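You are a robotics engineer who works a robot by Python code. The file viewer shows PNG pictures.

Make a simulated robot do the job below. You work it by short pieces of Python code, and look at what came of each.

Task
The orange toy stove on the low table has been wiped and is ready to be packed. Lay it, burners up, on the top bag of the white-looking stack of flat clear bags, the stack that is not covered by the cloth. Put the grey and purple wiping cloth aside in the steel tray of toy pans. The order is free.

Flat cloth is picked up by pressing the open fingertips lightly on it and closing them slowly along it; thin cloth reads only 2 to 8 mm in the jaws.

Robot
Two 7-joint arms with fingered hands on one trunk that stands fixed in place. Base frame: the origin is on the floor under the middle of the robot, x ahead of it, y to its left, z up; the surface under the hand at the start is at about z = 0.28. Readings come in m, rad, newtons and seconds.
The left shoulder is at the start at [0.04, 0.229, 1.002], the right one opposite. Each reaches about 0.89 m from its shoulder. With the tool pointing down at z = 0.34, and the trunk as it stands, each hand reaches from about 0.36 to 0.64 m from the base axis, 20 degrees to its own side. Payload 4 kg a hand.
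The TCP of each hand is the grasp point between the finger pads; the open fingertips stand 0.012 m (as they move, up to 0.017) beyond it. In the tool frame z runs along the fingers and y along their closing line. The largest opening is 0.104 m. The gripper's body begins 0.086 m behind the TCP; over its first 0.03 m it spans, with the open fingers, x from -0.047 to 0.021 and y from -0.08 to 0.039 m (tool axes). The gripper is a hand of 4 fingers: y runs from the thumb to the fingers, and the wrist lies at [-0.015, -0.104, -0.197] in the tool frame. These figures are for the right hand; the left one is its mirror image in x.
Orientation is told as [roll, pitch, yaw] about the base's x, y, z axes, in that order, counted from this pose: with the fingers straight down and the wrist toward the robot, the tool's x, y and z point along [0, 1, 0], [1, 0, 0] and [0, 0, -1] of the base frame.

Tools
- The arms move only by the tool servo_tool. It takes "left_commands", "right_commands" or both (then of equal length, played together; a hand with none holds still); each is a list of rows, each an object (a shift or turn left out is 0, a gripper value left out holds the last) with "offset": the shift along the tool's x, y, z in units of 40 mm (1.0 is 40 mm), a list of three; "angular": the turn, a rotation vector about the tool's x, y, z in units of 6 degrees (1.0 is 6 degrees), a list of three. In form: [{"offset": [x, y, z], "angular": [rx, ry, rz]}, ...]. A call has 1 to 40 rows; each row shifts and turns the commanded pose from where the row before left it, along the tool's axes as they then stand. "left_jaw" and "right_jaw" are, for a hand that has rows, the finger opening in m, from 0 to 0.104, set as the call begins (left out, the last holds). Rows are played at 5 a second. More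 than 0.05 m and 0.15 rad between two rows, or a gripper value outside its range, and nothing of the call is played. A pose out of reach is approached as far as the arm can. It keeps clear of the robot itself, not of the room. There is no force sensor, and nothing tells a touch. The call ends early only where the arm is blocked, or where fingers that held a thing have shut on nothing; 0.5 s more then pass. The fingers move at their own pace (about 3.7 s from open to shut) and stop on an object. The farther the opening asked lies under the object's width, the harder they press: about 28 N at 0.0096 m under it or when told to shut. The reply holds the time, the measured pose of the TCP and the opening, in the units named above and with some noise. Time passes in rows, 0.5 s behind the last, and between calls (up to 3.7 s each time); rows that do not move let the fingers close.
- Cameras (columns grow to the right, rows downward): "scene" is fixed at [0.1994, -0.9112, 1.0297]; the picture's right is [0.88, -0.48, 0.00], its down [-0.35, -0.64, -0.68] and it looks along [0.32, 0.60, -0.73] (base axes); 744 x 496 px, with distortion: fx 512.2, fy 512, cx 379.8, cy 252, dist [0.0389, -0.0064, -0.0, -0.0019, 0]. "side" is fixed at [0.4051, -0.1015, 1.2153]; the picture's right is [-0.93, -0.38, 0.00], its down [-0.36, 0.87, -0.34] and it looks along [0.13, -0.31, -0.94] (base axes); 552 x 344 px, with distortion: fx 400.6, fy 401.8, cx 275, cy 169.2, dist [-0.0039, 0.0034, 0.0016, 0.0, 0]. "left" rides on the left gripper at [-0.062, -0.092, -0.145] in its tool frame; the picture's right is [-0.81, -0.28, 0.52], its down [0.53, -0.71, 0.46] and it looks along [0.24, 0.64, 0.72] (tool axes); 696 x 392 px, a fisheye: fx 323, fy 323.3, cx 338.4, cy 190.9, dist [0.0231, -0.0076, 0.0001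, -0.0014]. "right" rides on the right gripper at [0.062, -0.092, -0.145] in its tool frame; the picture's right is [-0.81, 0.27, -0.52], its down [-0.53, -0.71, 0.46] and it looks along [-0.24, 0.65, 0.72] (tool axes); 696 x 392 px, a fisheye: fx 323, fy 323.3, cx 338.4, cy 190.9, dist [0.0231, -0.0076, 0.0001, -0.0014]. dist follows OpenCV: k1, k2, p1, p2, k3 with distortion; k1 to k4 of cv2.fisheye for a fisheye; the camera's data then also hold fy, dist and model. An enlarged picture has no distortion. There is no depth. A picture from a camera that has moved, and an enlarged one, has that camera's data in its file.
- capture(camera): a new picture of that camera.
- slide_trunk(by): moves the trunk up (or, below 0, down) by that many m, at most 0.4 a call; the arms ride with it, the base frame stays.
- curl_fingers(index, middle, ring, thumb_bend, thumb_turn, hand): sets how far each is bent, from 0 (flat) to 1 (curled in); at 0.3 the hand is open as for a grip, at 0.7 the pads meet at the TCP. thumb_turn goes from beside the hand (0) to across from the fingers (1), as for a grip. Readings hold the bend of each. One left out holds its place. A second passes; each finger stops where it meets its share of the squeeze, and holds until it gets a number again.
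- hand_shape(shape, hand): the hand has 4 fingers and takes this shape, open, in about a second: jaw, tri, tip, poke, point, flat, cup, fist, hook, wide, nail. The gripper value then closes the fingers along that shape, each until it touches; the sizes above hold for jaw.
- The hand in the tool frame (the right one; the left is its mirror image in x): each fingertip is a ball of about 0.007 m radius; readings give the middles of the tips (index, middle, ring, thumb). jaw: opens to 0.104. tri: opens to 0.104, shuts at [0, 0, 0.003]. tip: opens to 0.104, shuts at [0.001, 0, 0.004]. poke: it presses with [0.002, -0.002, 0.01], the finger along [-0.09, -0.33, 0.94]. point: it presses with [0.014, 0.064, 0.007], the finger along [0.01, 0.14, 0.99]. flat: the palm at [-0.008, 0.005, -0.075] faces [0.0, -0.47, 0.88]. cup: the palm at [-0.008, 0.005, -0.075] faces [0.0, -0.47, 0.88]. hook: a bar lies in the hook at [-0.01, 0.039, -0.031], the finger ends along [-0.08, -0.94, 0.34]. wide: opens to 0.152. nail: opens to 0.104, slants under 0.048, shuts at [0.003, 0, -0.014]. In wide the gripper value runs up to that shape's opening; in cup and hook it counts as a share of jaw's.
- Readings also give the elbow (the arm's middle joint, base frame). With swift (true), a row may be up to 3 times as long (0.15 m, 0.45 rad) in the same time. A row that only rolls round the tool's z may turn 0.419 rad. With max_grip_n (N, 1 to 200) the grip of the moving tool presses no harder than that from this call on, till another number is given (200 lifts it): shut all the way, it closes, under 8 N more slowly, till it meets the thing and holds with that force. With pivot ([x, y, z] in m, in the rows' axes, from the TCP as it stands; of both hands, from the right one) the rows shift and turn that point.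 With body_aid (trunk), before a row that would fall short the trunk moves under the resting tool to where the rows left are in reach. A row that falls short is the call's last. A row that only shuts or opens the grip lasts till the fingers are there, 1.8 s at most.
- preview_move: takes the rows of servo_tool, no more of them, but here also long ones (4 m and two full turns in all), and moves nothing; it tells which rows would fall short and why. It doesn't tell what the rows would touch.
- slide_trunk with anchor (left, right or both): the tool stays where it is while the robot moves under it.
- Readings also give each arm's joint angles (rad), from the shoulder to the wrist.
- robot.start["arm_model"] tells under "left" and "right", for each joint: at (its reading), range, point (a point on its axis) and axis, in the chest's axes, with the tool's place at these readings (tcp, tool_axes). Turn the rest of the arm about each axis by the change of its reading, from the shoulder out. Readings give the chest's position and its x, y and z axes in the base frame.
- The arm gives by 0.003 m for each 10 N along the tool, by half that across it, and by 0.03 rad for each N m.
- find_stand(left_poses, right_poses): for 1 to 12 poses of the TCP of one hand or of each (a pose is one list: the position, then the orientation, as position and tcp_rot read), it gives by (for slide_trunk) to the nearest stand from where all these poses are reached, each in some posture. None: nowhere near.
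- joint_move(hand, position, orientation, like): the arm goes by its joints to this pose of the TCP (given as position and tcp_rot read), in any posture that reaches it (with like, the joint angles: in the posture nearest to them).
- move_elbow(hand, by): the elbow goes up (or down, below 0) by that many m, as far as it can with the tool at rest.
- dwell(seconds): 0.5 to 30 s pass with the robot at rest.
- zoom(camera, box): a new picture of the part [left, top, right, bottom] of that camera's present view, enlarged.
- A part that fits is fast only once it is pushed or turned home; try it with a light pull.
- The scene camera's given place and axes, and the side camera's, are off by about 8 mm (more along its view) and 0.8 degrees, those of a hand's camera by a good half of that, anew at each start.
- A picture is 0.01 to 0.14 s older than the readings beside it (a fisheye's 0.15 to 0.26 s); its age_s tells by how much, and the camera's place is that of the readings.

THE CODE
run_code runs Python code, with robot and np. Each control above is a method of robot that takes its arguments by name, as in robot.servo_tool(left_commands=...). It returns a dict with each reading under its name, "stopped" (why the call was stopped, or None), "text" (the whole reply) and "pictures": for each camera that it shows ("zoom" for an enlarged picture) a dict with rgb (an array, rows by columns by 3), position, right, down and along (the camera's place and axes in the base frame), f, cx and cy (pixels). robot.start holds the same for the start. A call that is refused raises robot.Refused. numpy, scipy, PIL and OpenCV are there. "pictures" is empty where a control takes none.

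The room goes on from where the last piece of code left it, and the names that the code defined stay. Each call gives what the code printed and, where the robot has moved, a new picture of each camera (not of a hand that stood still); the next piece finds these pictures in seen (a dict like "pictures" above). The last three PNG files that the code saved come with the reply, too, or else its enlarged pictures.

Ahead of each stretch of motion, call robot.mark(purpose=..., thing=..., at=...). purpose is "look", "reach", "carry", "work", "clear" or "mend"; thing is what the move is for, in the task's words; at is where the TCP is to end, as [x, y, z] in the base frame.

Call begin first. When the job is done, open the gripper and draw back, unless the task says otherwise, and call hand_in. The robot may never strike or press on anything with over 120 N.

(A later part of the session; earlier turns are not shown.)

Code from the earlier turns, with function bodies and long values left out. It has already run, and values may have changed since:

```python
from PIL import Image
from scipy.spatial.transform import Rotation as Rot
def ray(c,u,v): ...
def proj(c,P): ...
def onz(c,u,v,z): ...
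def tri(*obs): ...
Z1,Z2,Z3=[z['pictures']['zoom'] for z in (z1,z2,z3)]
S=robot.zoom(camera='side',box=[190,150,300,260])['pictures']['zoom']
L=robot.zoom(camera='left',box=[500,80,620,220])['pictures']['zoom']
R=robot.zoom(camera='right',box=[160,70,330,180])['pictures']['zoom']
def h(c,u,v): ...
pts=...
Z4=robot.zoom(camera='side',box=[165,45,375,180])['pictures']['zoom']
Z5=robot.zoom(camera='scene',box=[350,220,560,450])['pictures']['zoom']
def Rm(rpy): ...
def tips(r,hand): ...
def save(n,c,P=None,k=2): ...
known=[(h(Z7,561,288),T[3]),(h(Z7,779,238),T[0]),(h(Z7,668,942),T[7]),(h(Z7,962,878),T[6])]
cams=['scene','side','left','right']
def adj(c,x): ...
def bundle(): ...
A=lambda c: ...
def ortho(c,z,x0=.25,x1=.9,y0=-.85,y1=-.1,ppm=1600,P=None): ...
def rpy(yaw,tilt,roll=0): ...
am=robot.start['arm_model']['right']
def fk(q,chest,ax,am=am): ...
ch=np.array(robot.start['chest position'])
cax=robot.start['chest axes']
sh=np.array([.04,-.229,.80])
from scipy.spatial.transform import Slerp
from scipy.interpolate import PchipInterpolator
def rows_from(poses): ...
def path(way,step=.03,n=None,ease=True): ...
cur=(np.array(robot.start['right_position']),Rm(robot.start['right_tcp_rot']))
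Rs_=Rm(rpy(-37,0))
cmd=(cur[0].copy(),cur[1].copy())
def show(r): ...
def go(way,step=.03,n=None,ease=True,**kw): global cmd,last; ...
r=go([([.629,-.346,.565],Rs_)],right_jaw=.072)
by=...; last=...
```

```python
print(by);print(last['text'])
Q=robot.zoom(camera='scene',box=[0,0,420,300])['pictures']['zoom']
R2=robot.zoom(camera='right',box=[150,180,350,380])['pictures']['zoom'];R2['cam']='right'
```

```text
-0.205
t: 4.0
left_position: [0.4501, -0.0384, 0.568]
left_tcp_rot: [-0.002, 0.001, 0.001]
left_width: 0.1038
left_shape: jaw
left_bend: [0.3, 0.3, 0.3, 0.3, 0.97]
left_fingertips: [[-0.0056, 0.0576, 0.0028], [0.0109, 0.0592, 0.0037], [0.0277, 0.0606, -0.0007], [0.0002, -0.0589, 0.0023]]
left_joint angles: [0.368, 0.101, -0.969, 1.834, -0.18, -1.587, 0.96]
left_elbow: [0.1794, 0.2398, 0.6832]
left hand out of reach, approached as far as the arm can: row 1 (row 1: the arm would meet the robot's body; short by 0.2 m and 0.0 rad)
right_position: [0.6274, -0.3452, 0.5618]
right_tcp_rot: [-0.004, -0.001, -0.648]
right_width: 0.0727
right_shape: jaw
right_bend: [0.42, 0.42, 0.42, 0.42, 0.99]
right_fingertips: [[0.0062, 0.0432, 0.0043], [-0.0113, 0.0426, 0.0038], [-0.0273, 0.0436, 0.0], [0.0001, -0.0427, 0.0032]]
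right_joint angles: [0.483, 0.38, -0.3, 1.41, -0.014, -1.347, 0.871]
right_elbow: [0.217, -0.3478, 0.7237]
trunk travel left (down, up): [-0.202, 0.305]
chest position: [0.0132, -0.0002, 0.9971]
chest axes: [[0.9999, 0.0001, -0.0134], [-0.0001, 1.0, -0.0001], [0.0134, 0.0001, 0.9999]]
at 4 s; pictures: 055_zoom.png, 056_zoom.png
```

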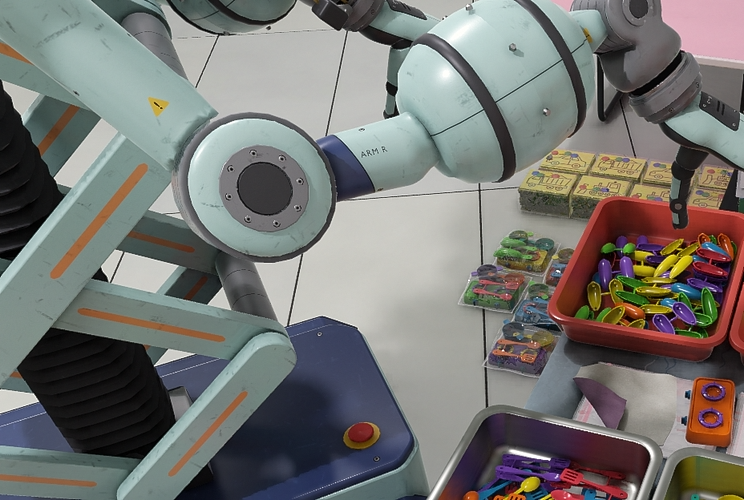

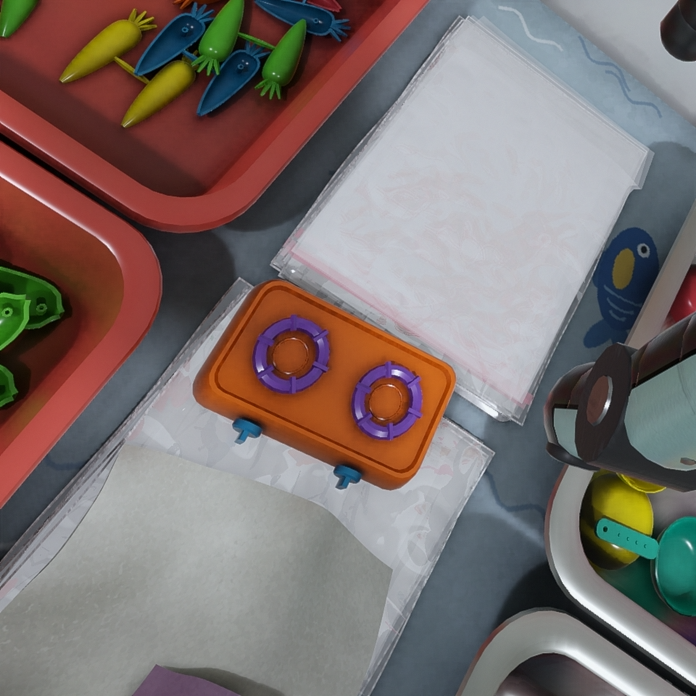

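```python
lc=(np.array(last['left_position']),Rm(last['left_tcp_rot']))
lrows=rows_from(path([lc,([.48,.17,.60],Rm(rpy(-25,0)))],.035))
pv=robot.preview_move(left_commands=lrows);print(pv['text'])
if 'every row is in reach' in pv['text']:
    robot.mark(purpose='clear',thing='idle left arm, out of the way of the sinking trunk',at=[.48,.17,.60])
    r=robot.servo_tool(left_commands=lrows);print(r['stopped'],r['left_position'],r['left_elbow'])
    robot.mark(purpose='reach',thing='orange toy stove',at=[.630,-.347,.36])
    last=robot.slide_trunk(by=-.2);print(last['text'])
```

```text
every row is in reach
left fingertips at the last pose, as now bent (base frame): [[0.53, 0.141, 0.598], [0.538, 0.156, 0.597], [0.546, 0.171, 0.601], [0.426, 0.196, 0.599]]
None [0.4807, 0.1711, 0.6015] [0.1589, 0.4458, 0.7579]
t: 9.3
left_position: [0.48, 0.1704, 0.4017]
left_tcp_rot: [-0.002, 0.001, -0.435]
left_width: 0.1037
left_shape: jaw
left_bend: [0.3, 0.3, 0.3, 0.3, 0.97]
left_fingertips: [[-0.0056, 0.0576, 0.0028], [0.0109, 0.0592, 0.0037], [0.0277, 0.0606, -0.0007], [0.0002, -0.0589, 0.0023]]
left_joint angles: [0.375, 0.744, -0.698, 2.053, 0.552, -1.18, 0.438]
left_elbow: [0.1609, 0.4493, 0.56]
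right_position: [0.6271, -0.3457, 0.3622]
right_tcp_rot: [-0.004, -0.001, -0.648]
right_width: 0.0727
right_shape: jaw
right_bend: [0.42, 0.42, 0.42, 0.42, 0.99]
right_fingertips: [[0.0062, 0.0432, 0.0043], [-0.0113, 0.0426, 0.0038], [-0.0273, 0.0436, 0.0], [0.0001, -0.0427, 0.0032]]
right_joint angles: [0.494, 0.38, -0.305, 1.396, -0.012, -1.34, 0.873]
right_elbow: [0.2174, -0.3473, 0.5285]
trunk travel left (down, up): [-0.002, 0.505]
chest position: [0.0115, -0.0006, 0.798]
chest axes: [[0.9999, 0.0, -0.0135], [0.0, 1.0, 0.0], [0.0135, 0.0, 0.9999]]
at 9 s; pictures: scene, right, left, side
```

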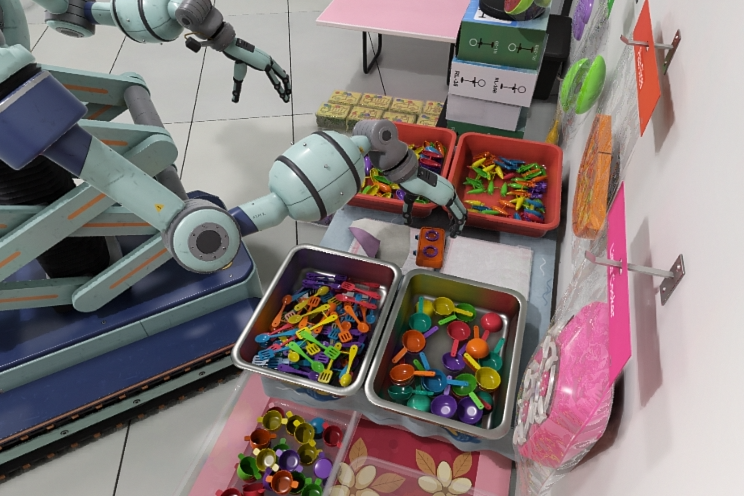

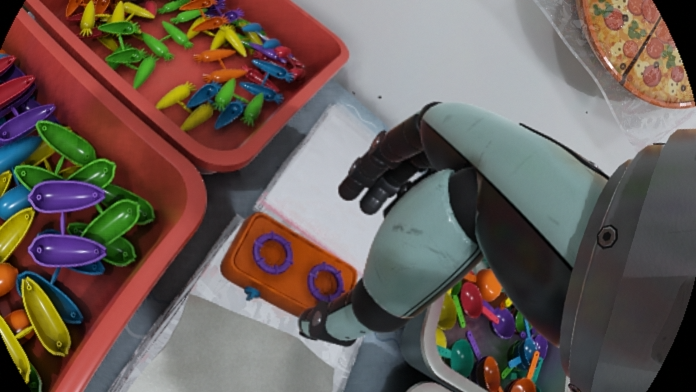

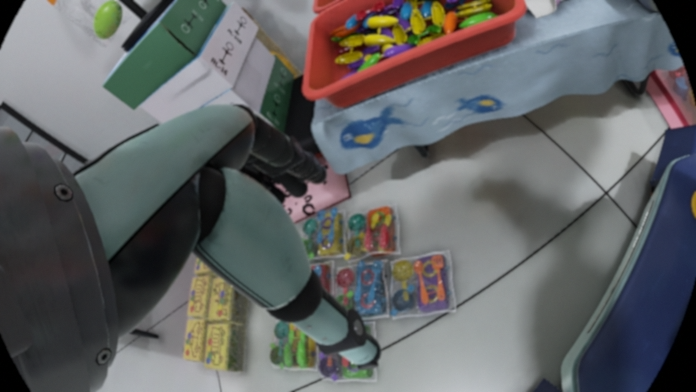

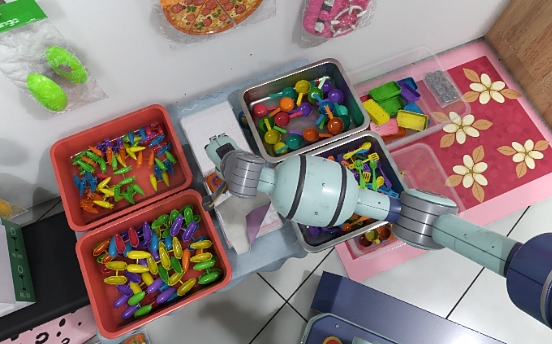

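```python
R3=robot.zoom(camera='right',box=[200,170,390,360])['pictures']['zoom'];R3['cam']='right'
C3=robot.zoom(camera='scene',box=[340,190,480,280])['pictures']['zoom'];C3['cam']='scene'
PP=np.array([tri(*[(A(c),u,v) for c,u,v in pts[k]])[0] for k in ('burnL','burnR','knobL','knobR','st1FR','clothtip','st2NR')])
T3=tips(last,'right')
save('R3',A(R3),np.vstack([PP,T3]));save('C3',A(C3),np.vstack([PP,T3]));save('R2',A(R2),PP)
cmd=(np.array(last['right_position']),Rm(last['right_tcp_rot']))
for p in ([.703,-.437],[.695,-.430],[.688,-.424],[.681,-.418],[.673,-.411]):
    Rt=Rm(rpy(-40,0))
    r=robot.preview_move(right_commands=rows_from(path([cmd,([.63,-.347,.305],Rs_),([.64,-.357,.34],Rs_),(p+[.33],Rt),(p+[.303],Rt)])))
    print(p,r['text'].split('\n')[0])
```

```text
[0.703, -0.437] every row is in reach
[0.695, -0.43] every row is in reach
[0.688, -0.424] every row is in reach
[0.681, -0.418] every row is in reach
[0.673, -0.411] every row is in reach
at 9 s; pictures: scene, side, R3.png, C3.png, R2.png
```

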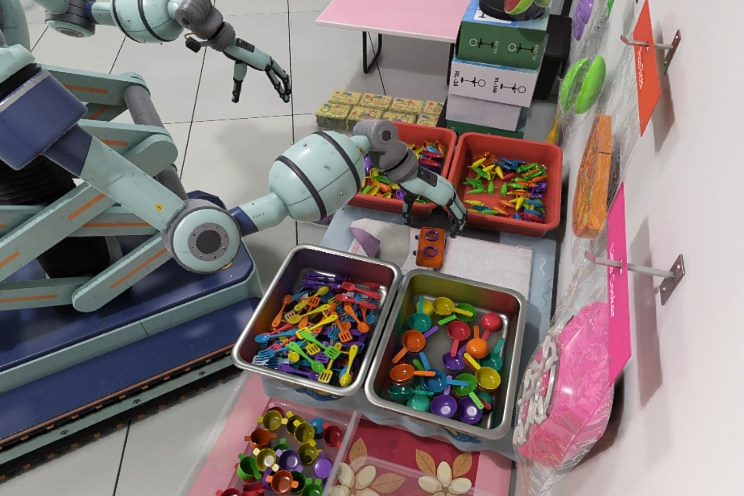

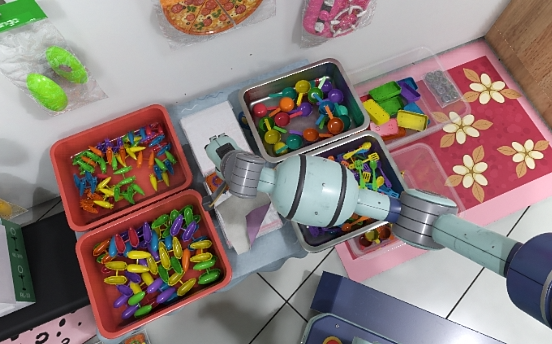

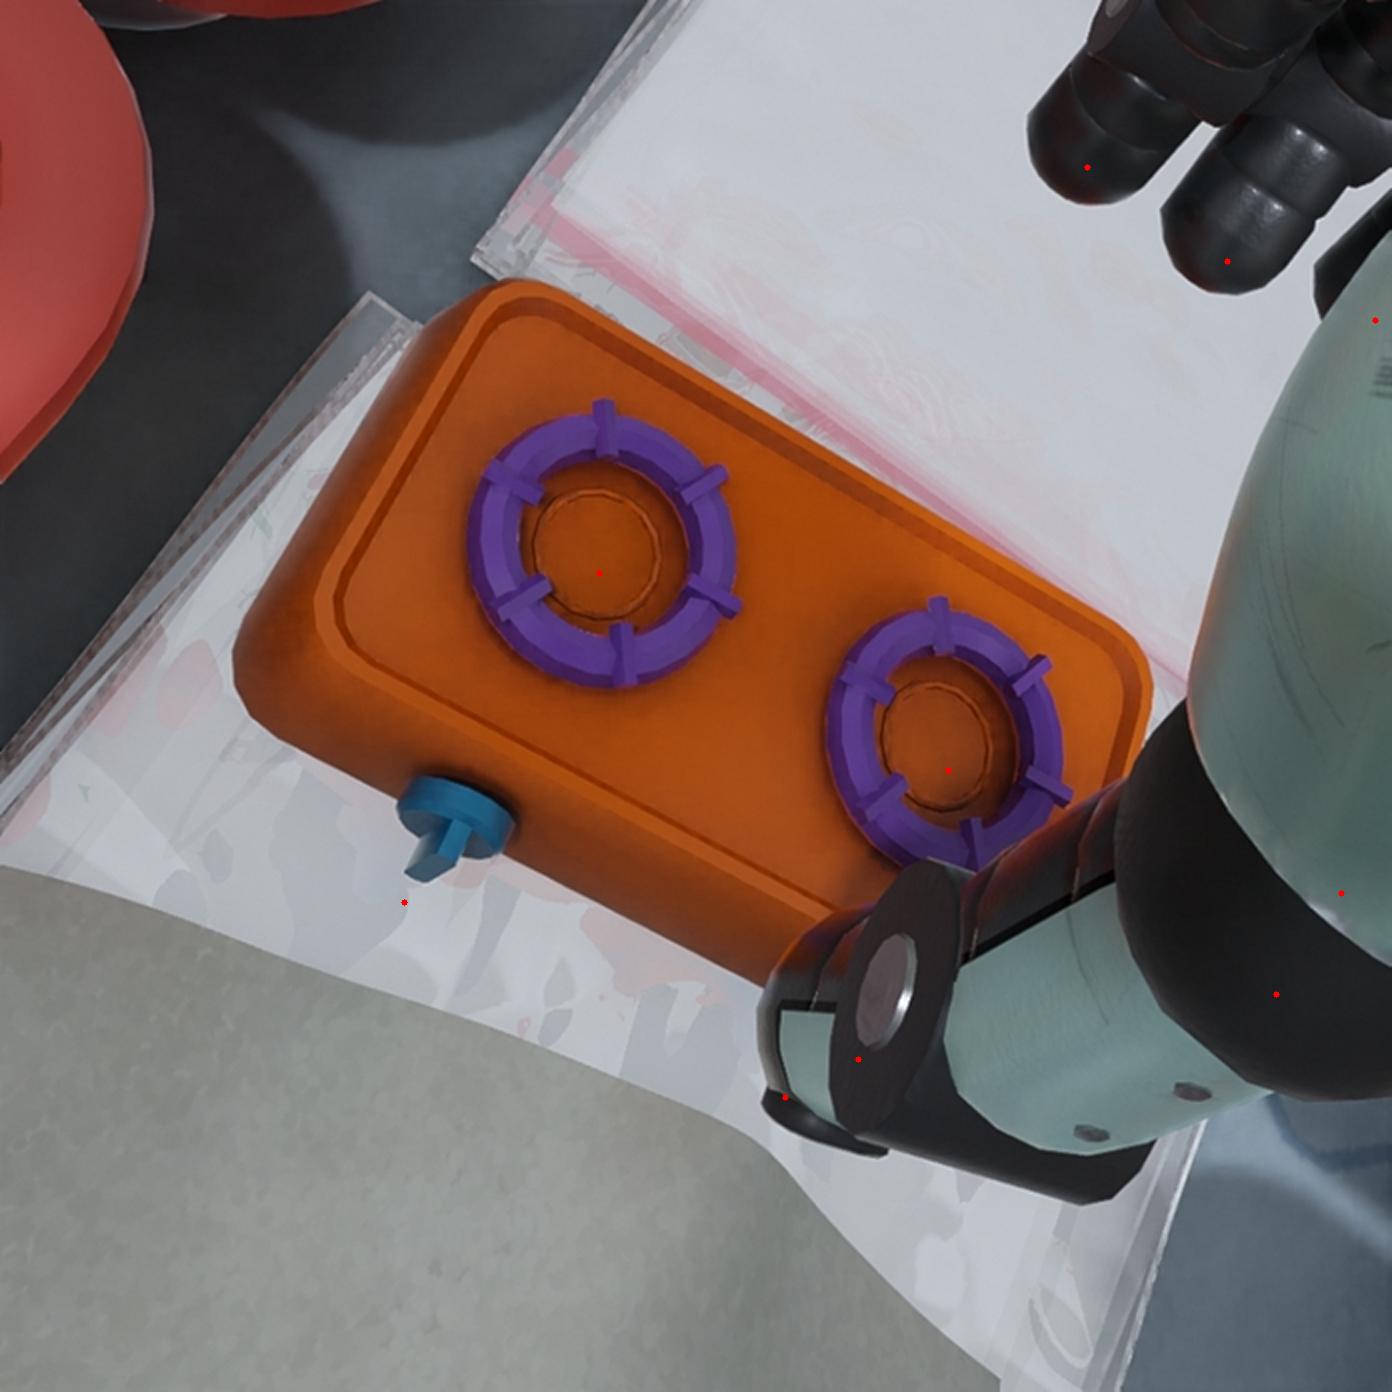

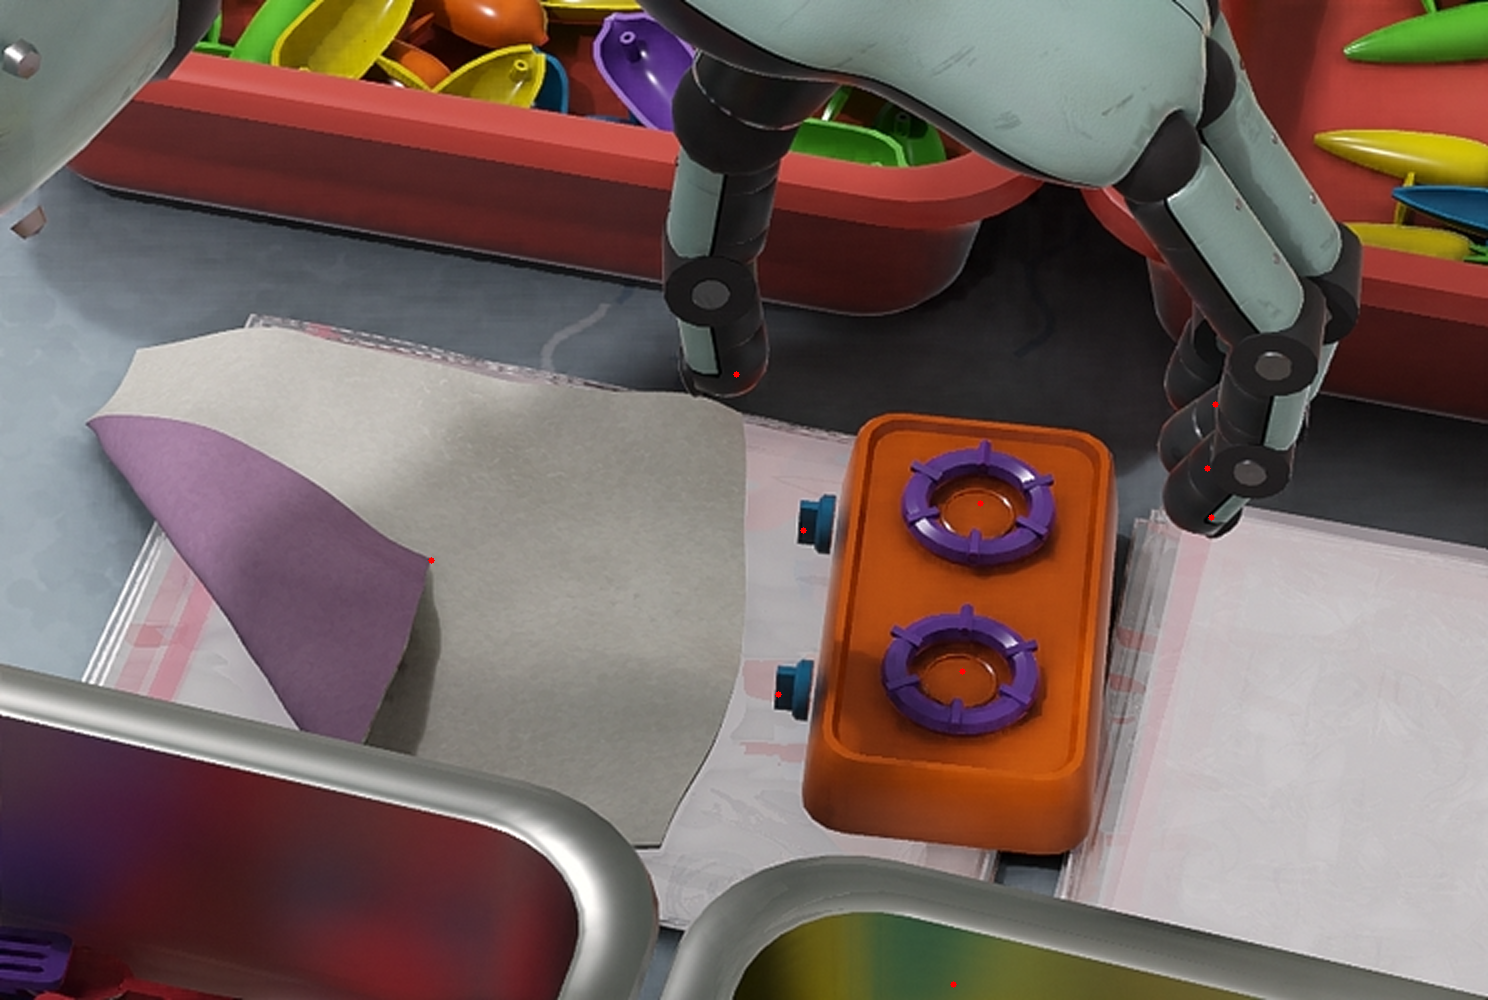

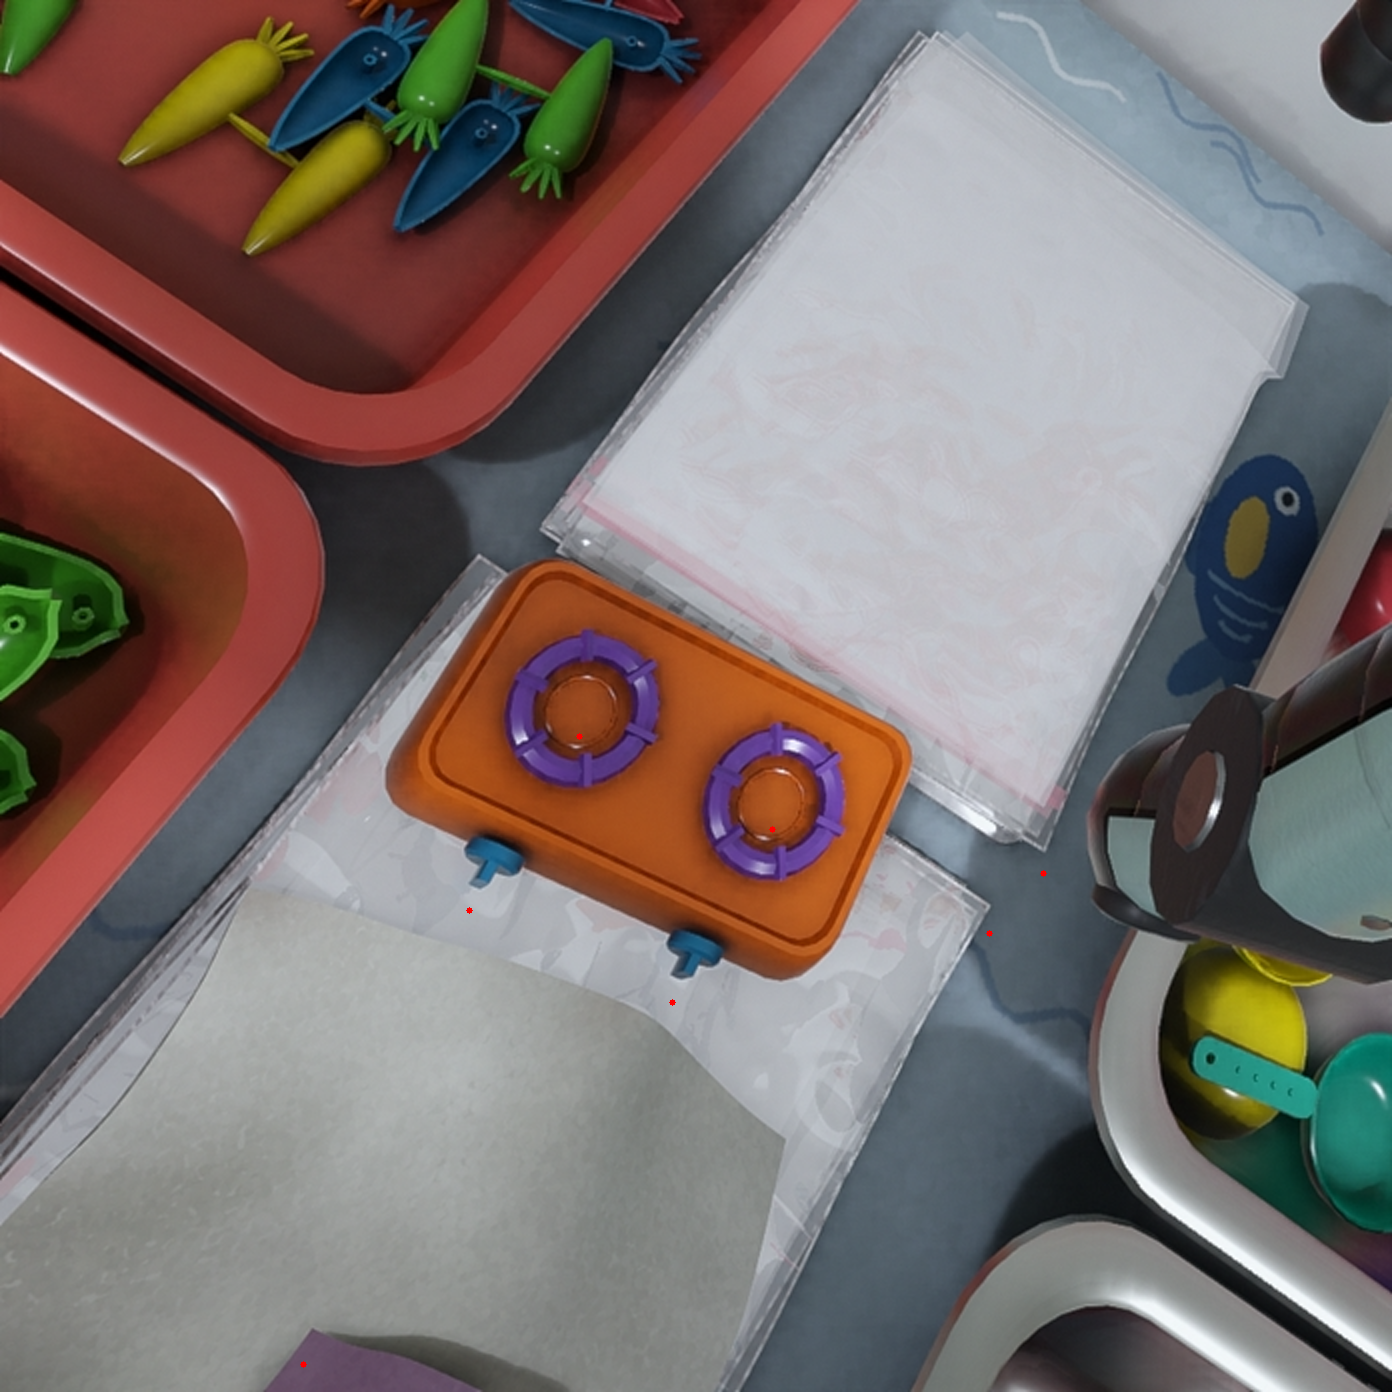

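```python
pts['burnL']+=[h(R3,604,547),h(R2,583,708),h(C3,980,505)]
pts['burnR']+=[h(R3,947,742),h(R2,775,803),h(C3,962,672)]
pts['knobL']+=[h(R3,416,876),h(R2,478,884)]
pts['knobR']+=[h(R2,680,975)]
pts['st1FR']+=[h(R2,990,906)]
pts['st2NR']+=[h(R2,1046,849)]
pts['clothtip']+=[h(R2,313,1329)]
pts['gh']+=[] 
pts['st2NL']=[h(R3,471,259),h(R2,540,530),h(S,288,168)]
pts['st1FL']=[h(R3,369,291),h(R2,478,555),h(S,286,204),h(L,227,421)]
pts['st2FR']=[h(Z4,335,285),h(Z3,681,374),h(R2,1307,305)]
pts.pop('st2FL')
pts['m1']=[h(Z4,98,346),h(Z3,311,441),h(Z5,1127,167),h(R2,1000,15)]
pts['m2']=[h(Z4,176,309),h(Z3,430,410),h(Z5,1129,238),h(R2,1122,99)]
pts['eye']=[h(Z3,759,467),h(R2,1288,499)]
known+=[(h(R3,1090,142),T3[0]),(h(R3,1226,231),T3[1]),(h(C3,732,362),T3[3]),(h(C3,1198,500),T3[2])]
X,sol=bundle()
for n in cams: print(n,X[n])
PT={}
for k,o in pts.items():
    PT[k],e=tri(*[(A(c),u,v) for c,u,v in o]);print(k,PT[k],e)
for o,P in known:
    oo,d=ray(A(o[0]),*o[1:]);print(np.linalg.norm(np.cross(d,P-oo)))
ims=[np.hstack([ortho(A(c),z,.56,.70,-.42,-.27,3200) for c in (R3,R,C3)]) for z in (.308,.290)]
Image.fromarray(np.vstack(ims)).save('o2.png')
```

```text
scene [ 0.0051 -0.0033 -0.021   0.0002  0.0035  0.0045]
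side [ 0.0008 -0.0002  0.0002  0.0054  0.0004  0.0018]
left [-0.0001  0.0005 -0.002   0.0008  0.001  -0.0037]
right [-0.001   0.0006  0.004  -0.0082  0.0035 -0.0026]
burnL [ 0.6448 -0.3318  0.3063] [0.0002, 0.0002, 0.0005, 0.0004, 0.0001, 0.0006, 0.0001]
burnR [ 0.6182 -0.367   0.3062] [0.0004, 0.0001, 0.0005, 0.0003, 0.0001, 0.0002, 0.0]
knobL [ 0.6181 -0.3114  0.294 ] [0.0005, 0.0001, 0.0001, 0.0004, 0.0001]
knobR [ 0.5915 -0.3465  0.2939] [0.0003, 0.0, 0.0003, 0.0004]
clothtip [ 0.5534 -0.2802  0.2898] [0.0006, 0.0005, 0.0004, 0.0003, 0.0001]
clothNL [ 0.5335 -0.1925  0.2826] [0.0001, 0.0003, 0.0003]
clothfoldN [ 0.5109 -0.2137  0.2911] [0.0002, 0.0003, 0.0005]
clothfoldR [ 0.5077 -0.3313  0.2985] [0.0009, 0.0008, 0.0004]
st1FR [ 0.5861 -0.4174  0.2865] [0.0005, 0.0004, 0.0001, 0.0002]
st1NL [ 0.5585 -0.1969  0.2846] [0.0002, 0.0005, 0.0004]
st1NR [ 0.4624 -0.2949  0.291 ] [0.0, 0.0]
st2NR [ 0.5946 -0.4335  0.2859] [0.0004, 0.0002, 0.0002]
yh [ 0.6022 -0.5264  0.2993] [0.0002, 0.0002, 0.0002]
gh [ 0.5453 -0.5148  0.2988] [0.0006, 0.0003, 0.0009]
ph [ 0.5314 -0.5207  0.2982] [0.0003, 0.0002, 0.0003]
th [ 0.6196 -0.5962  0.2986] [0.0002, 0.0001, 0.0001]
w1 [ 0.7327 -0.6113  0.3375] [0.0003, 0.0003]
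w2 [ 0.8279 -0.5169  0.2983] [0.0002, 0.0002]
w3 [ 0.8475 -0.4972  0.2771] [0.0, 0.0]
rs [ 0.4884 -0.3825  0.292 ] [0.0014, 0.0009, 0.0003, 0.0003]
rs2 [ 0.4742 -0.4155  0.3031] [0.0005, 0.0003, 0.0007]
rs3 [ 0.4545 -0.4342  0.3082] [0.0006, 0.0005, 0.0009]
st2FR [ 0.7183 -0.5463  0.2913] [0.0007, 0.0007, 0.0002]
st2NL [ 0.6881 -0.3324  0.2841] [0.0005, 0.0006, 0.0009]
st1FL [ 0.684  -0.3191  0.2841] [0.0005, 0.0005, 0.0007, 0.0005]
m1 [ 0.8198 -0.4732  0.2812] [0.0004, 0.0002, 0.0, 0.0006]
m2 [ 0.7915 -0.5072  0.2816] [0.0004, 0.0005, 0.0002, 0.0004]
eye [ 0.6652 -0.5294  0.2808] [0.0002, 0.0002]
0.0006981442808851292
0.0008842136355216654
0.0032636621262064755
0.0008521099979455407
0.001063242710086635
0.001350387259313079
0.0011407901822938608
0.0003518637019285648
at 9 s; pictures: o2.png
```

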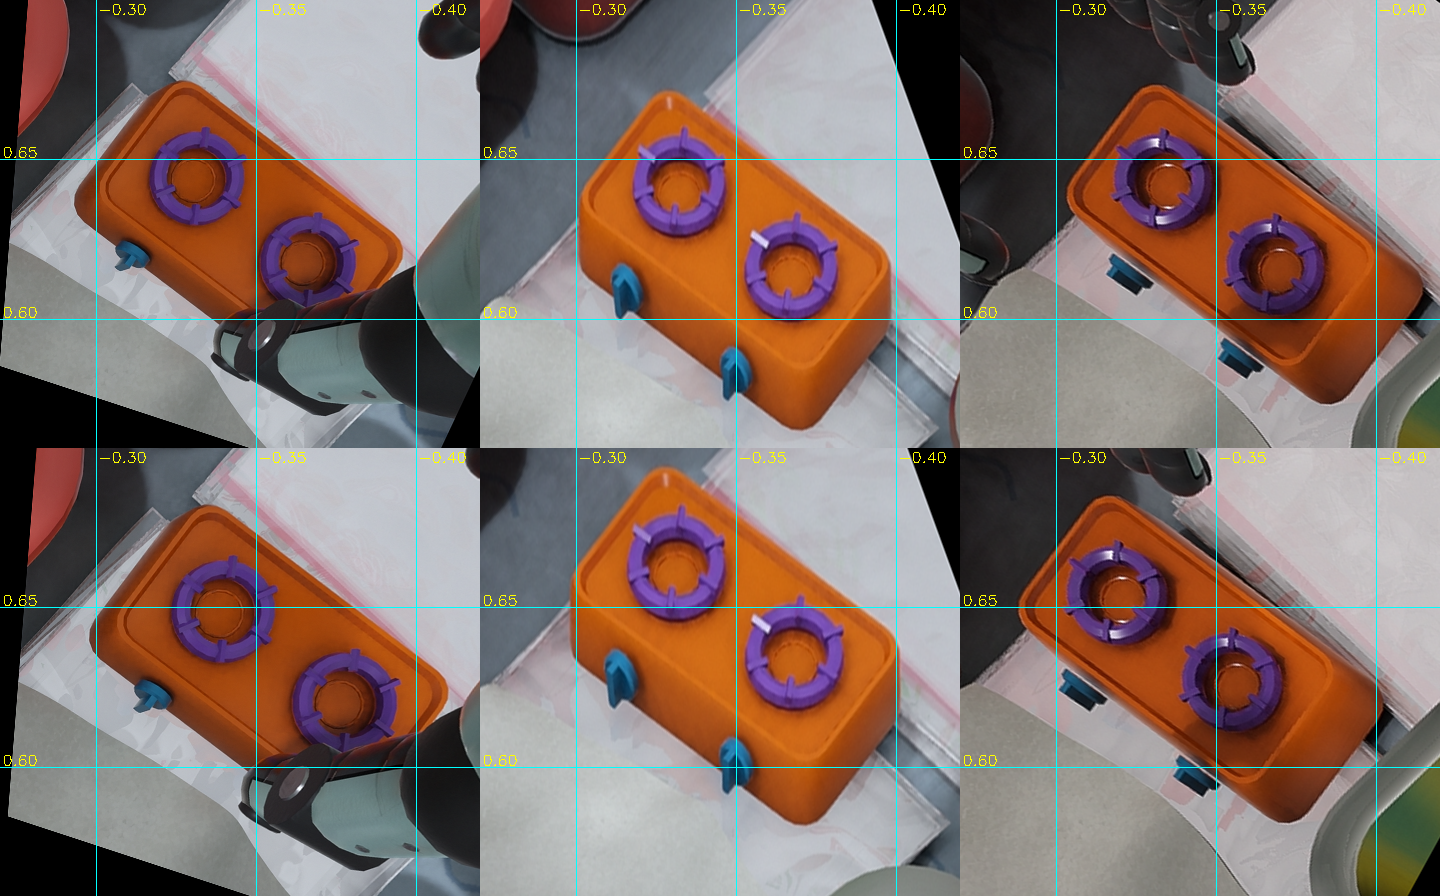

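```python
robot.mark(purpose='reach',thing='orange toy stove',at=[.6315,-.348,.301])
r=go([([.6315,-.348,.325],Rs_),([.6315,-.348,.3005],Rs_)],n=6)
err=np.array(r['right_position'])-[.6315,-.348,.3005];print(err)
if not r['stopped'] and np.linalg.norm(err[:2])<.004 and abs(err[2])<.002:
    last=robot.servo_tool(right_commands=[{}],right_jaw=.03,max_grip_n=12);show(last)
a=robot.zoom(camera='scene',box=[380,205,480,280])['pictures']['zoom']
b=robot.zoom(camera='right',box=[230,150,430,360])['pictures']['zoom']
```

```text
stopped None
t 10.8
right_position [0.6328, -0.3486, 0.3034]
right_tcp_rot [0.005, -0.004, -0.639]
right_width 0.072
right_bend [0.42, 0.43, 0.42, 0.42, 0.99]
right_fingertips [[0.0062, 0.0432, 0.0043], [-0.0108, 0.0418, 0.0044], [-0.0273, 0.0436, 0.0], [0.0001, -0.0427, 0.0032]]
right_joint angles [0.487, 0.344, -0.319, 1.211, -0.047, -1.152, 0.899]
right_elbow [0.2191, -0.3355, 0.5211]
left_position [0.4796, 0.1704, 0.4015]
chest position [0.0113, -0.0004, 0.7992]
trunk travel left (down, up) [-0.002, 0.505]
tips [[ 0.6712 -0.3694  0.2993]
 [ 0.6599 -0.3822  0.2991]
 [ 0.6515 -0.3965  0.3034]
 [ 0.5986 -0.323   0.3   ]]
[ 0.0013 -0.0006  0.0029]
at 11 s; pictures: scene, right, side, 070_zoom.png, 071_zoom.png
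```

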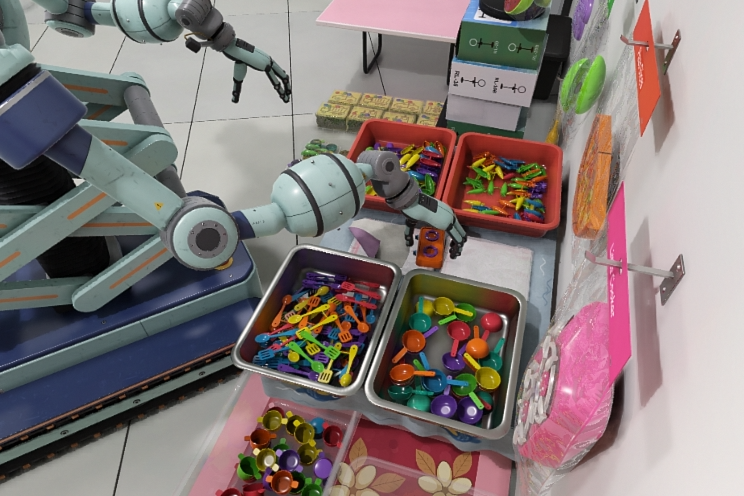

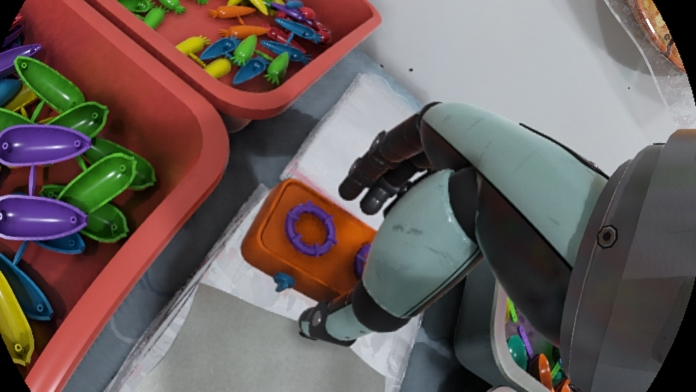

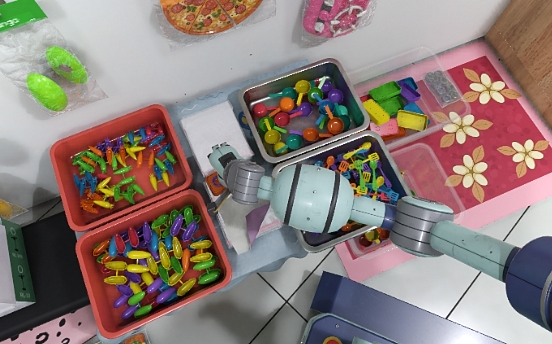

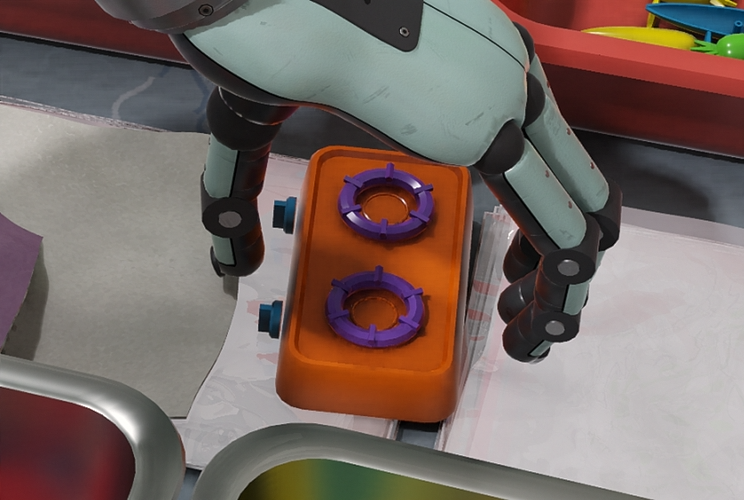

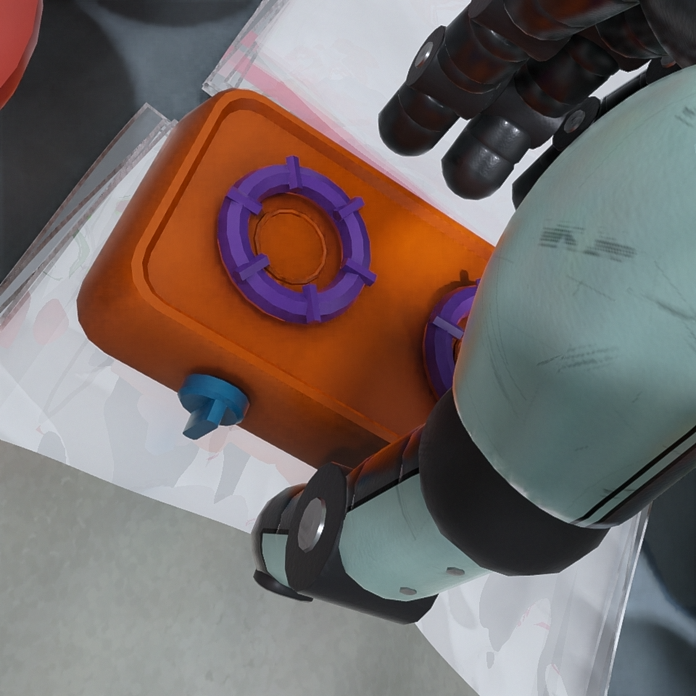

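```python
last=robot.servo_tool(right_commands=[{'offset':[0,0,.0025/.04]}]+[{}]*6,right_jaw=.03,max_grip_n=12);show(last)
a=robot.zoom(camera='scene',box=[380,205,480,280])['pictures']['zoom']
b=robot.zoom(camera='right',box=[230,150,430,360])['pictures']['zoom']
```

```text
stopped None
t 16.5
right_position [0.6346, -0.3486, 0.2985]
right_tcp_rot [0.005, -0.004, -0.638]
right_width 0.0476
right_bend [0.51, 0.53, 0.54, 0.52, 1.0]
right_fingertips [[0.0058, 0.031, 0.004], [-0.0116, 0.0294, 0.0041], [-0.0267, 0.0281, 0.0012], [0.0014, -0.0335, 0.0033]]
right_joint angles [0.487, 0.34, -0.319, 1.199, -0.051, -1.141, 0.901]
right_elbow [0.2193, -0.3327, 0.5238]
left_position [0.4797, 0.1704, 0.4012]
chest position [0.0116, -0.0005, 0.7991]
trunk travel left (down, up) [-0.002, 0.505]
tips [[ 0.663  -0.3624  0.2947]
 [ 0.6513 -0.3754  0.2945]
 [ 0.6413 -0.3868  0.2973]
 [ 0.6085 -0.3275  0.2951]]
at 17 s; pictures: scene, right, side, 074_zoom.png, 075_zoom.png
```

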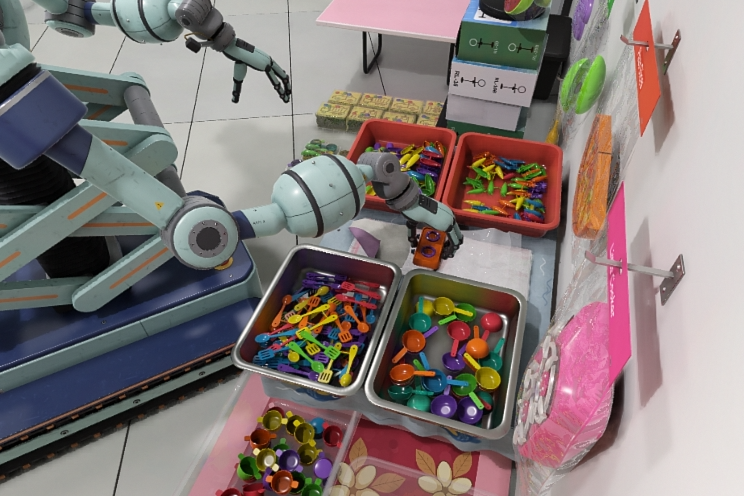

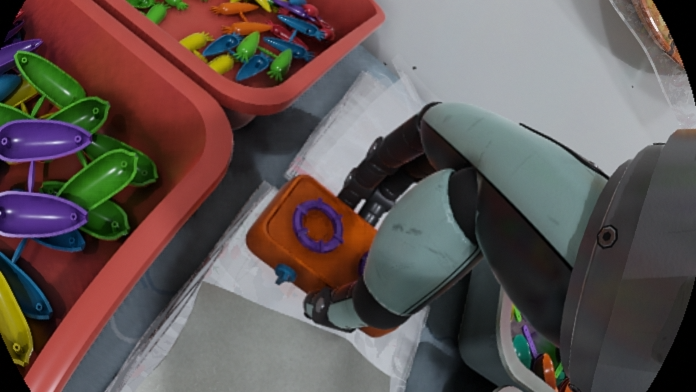

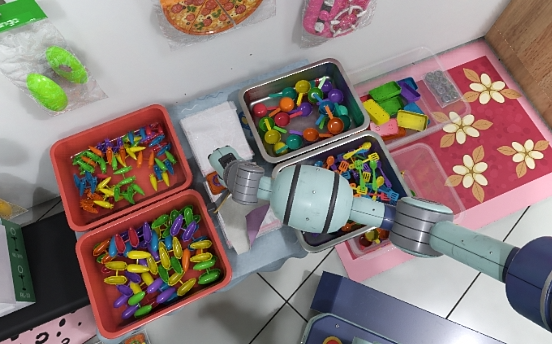

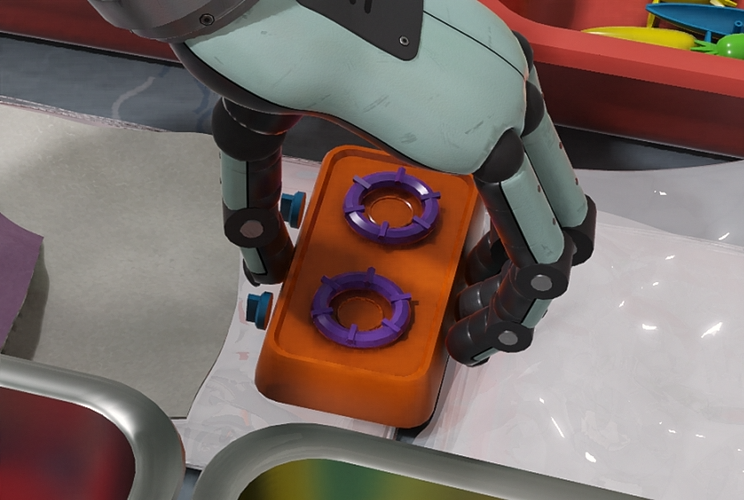

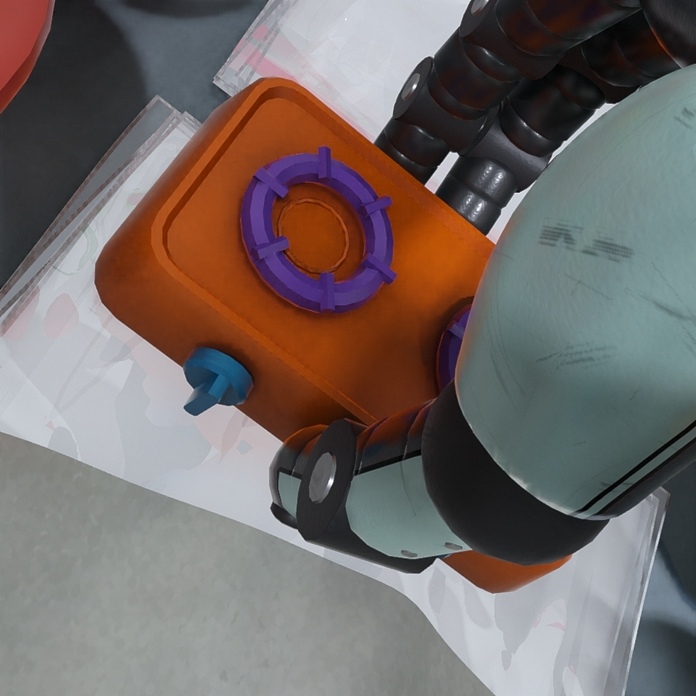

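```python
def zz(cam,box):
    c=robot.zoom(camera=cam,box=box)['pictures']['zoom'];c['cam']=cam;return A(c)
a=zz('scene',[400,205,550,310]);b=zz('side',[170,85,280,185]);c=zz('right',[260,40,440,220])
save('a',a);save('b',b);save('c',c)
```

```text
at 21 s; pictures: a.png, b.png, c.png
```

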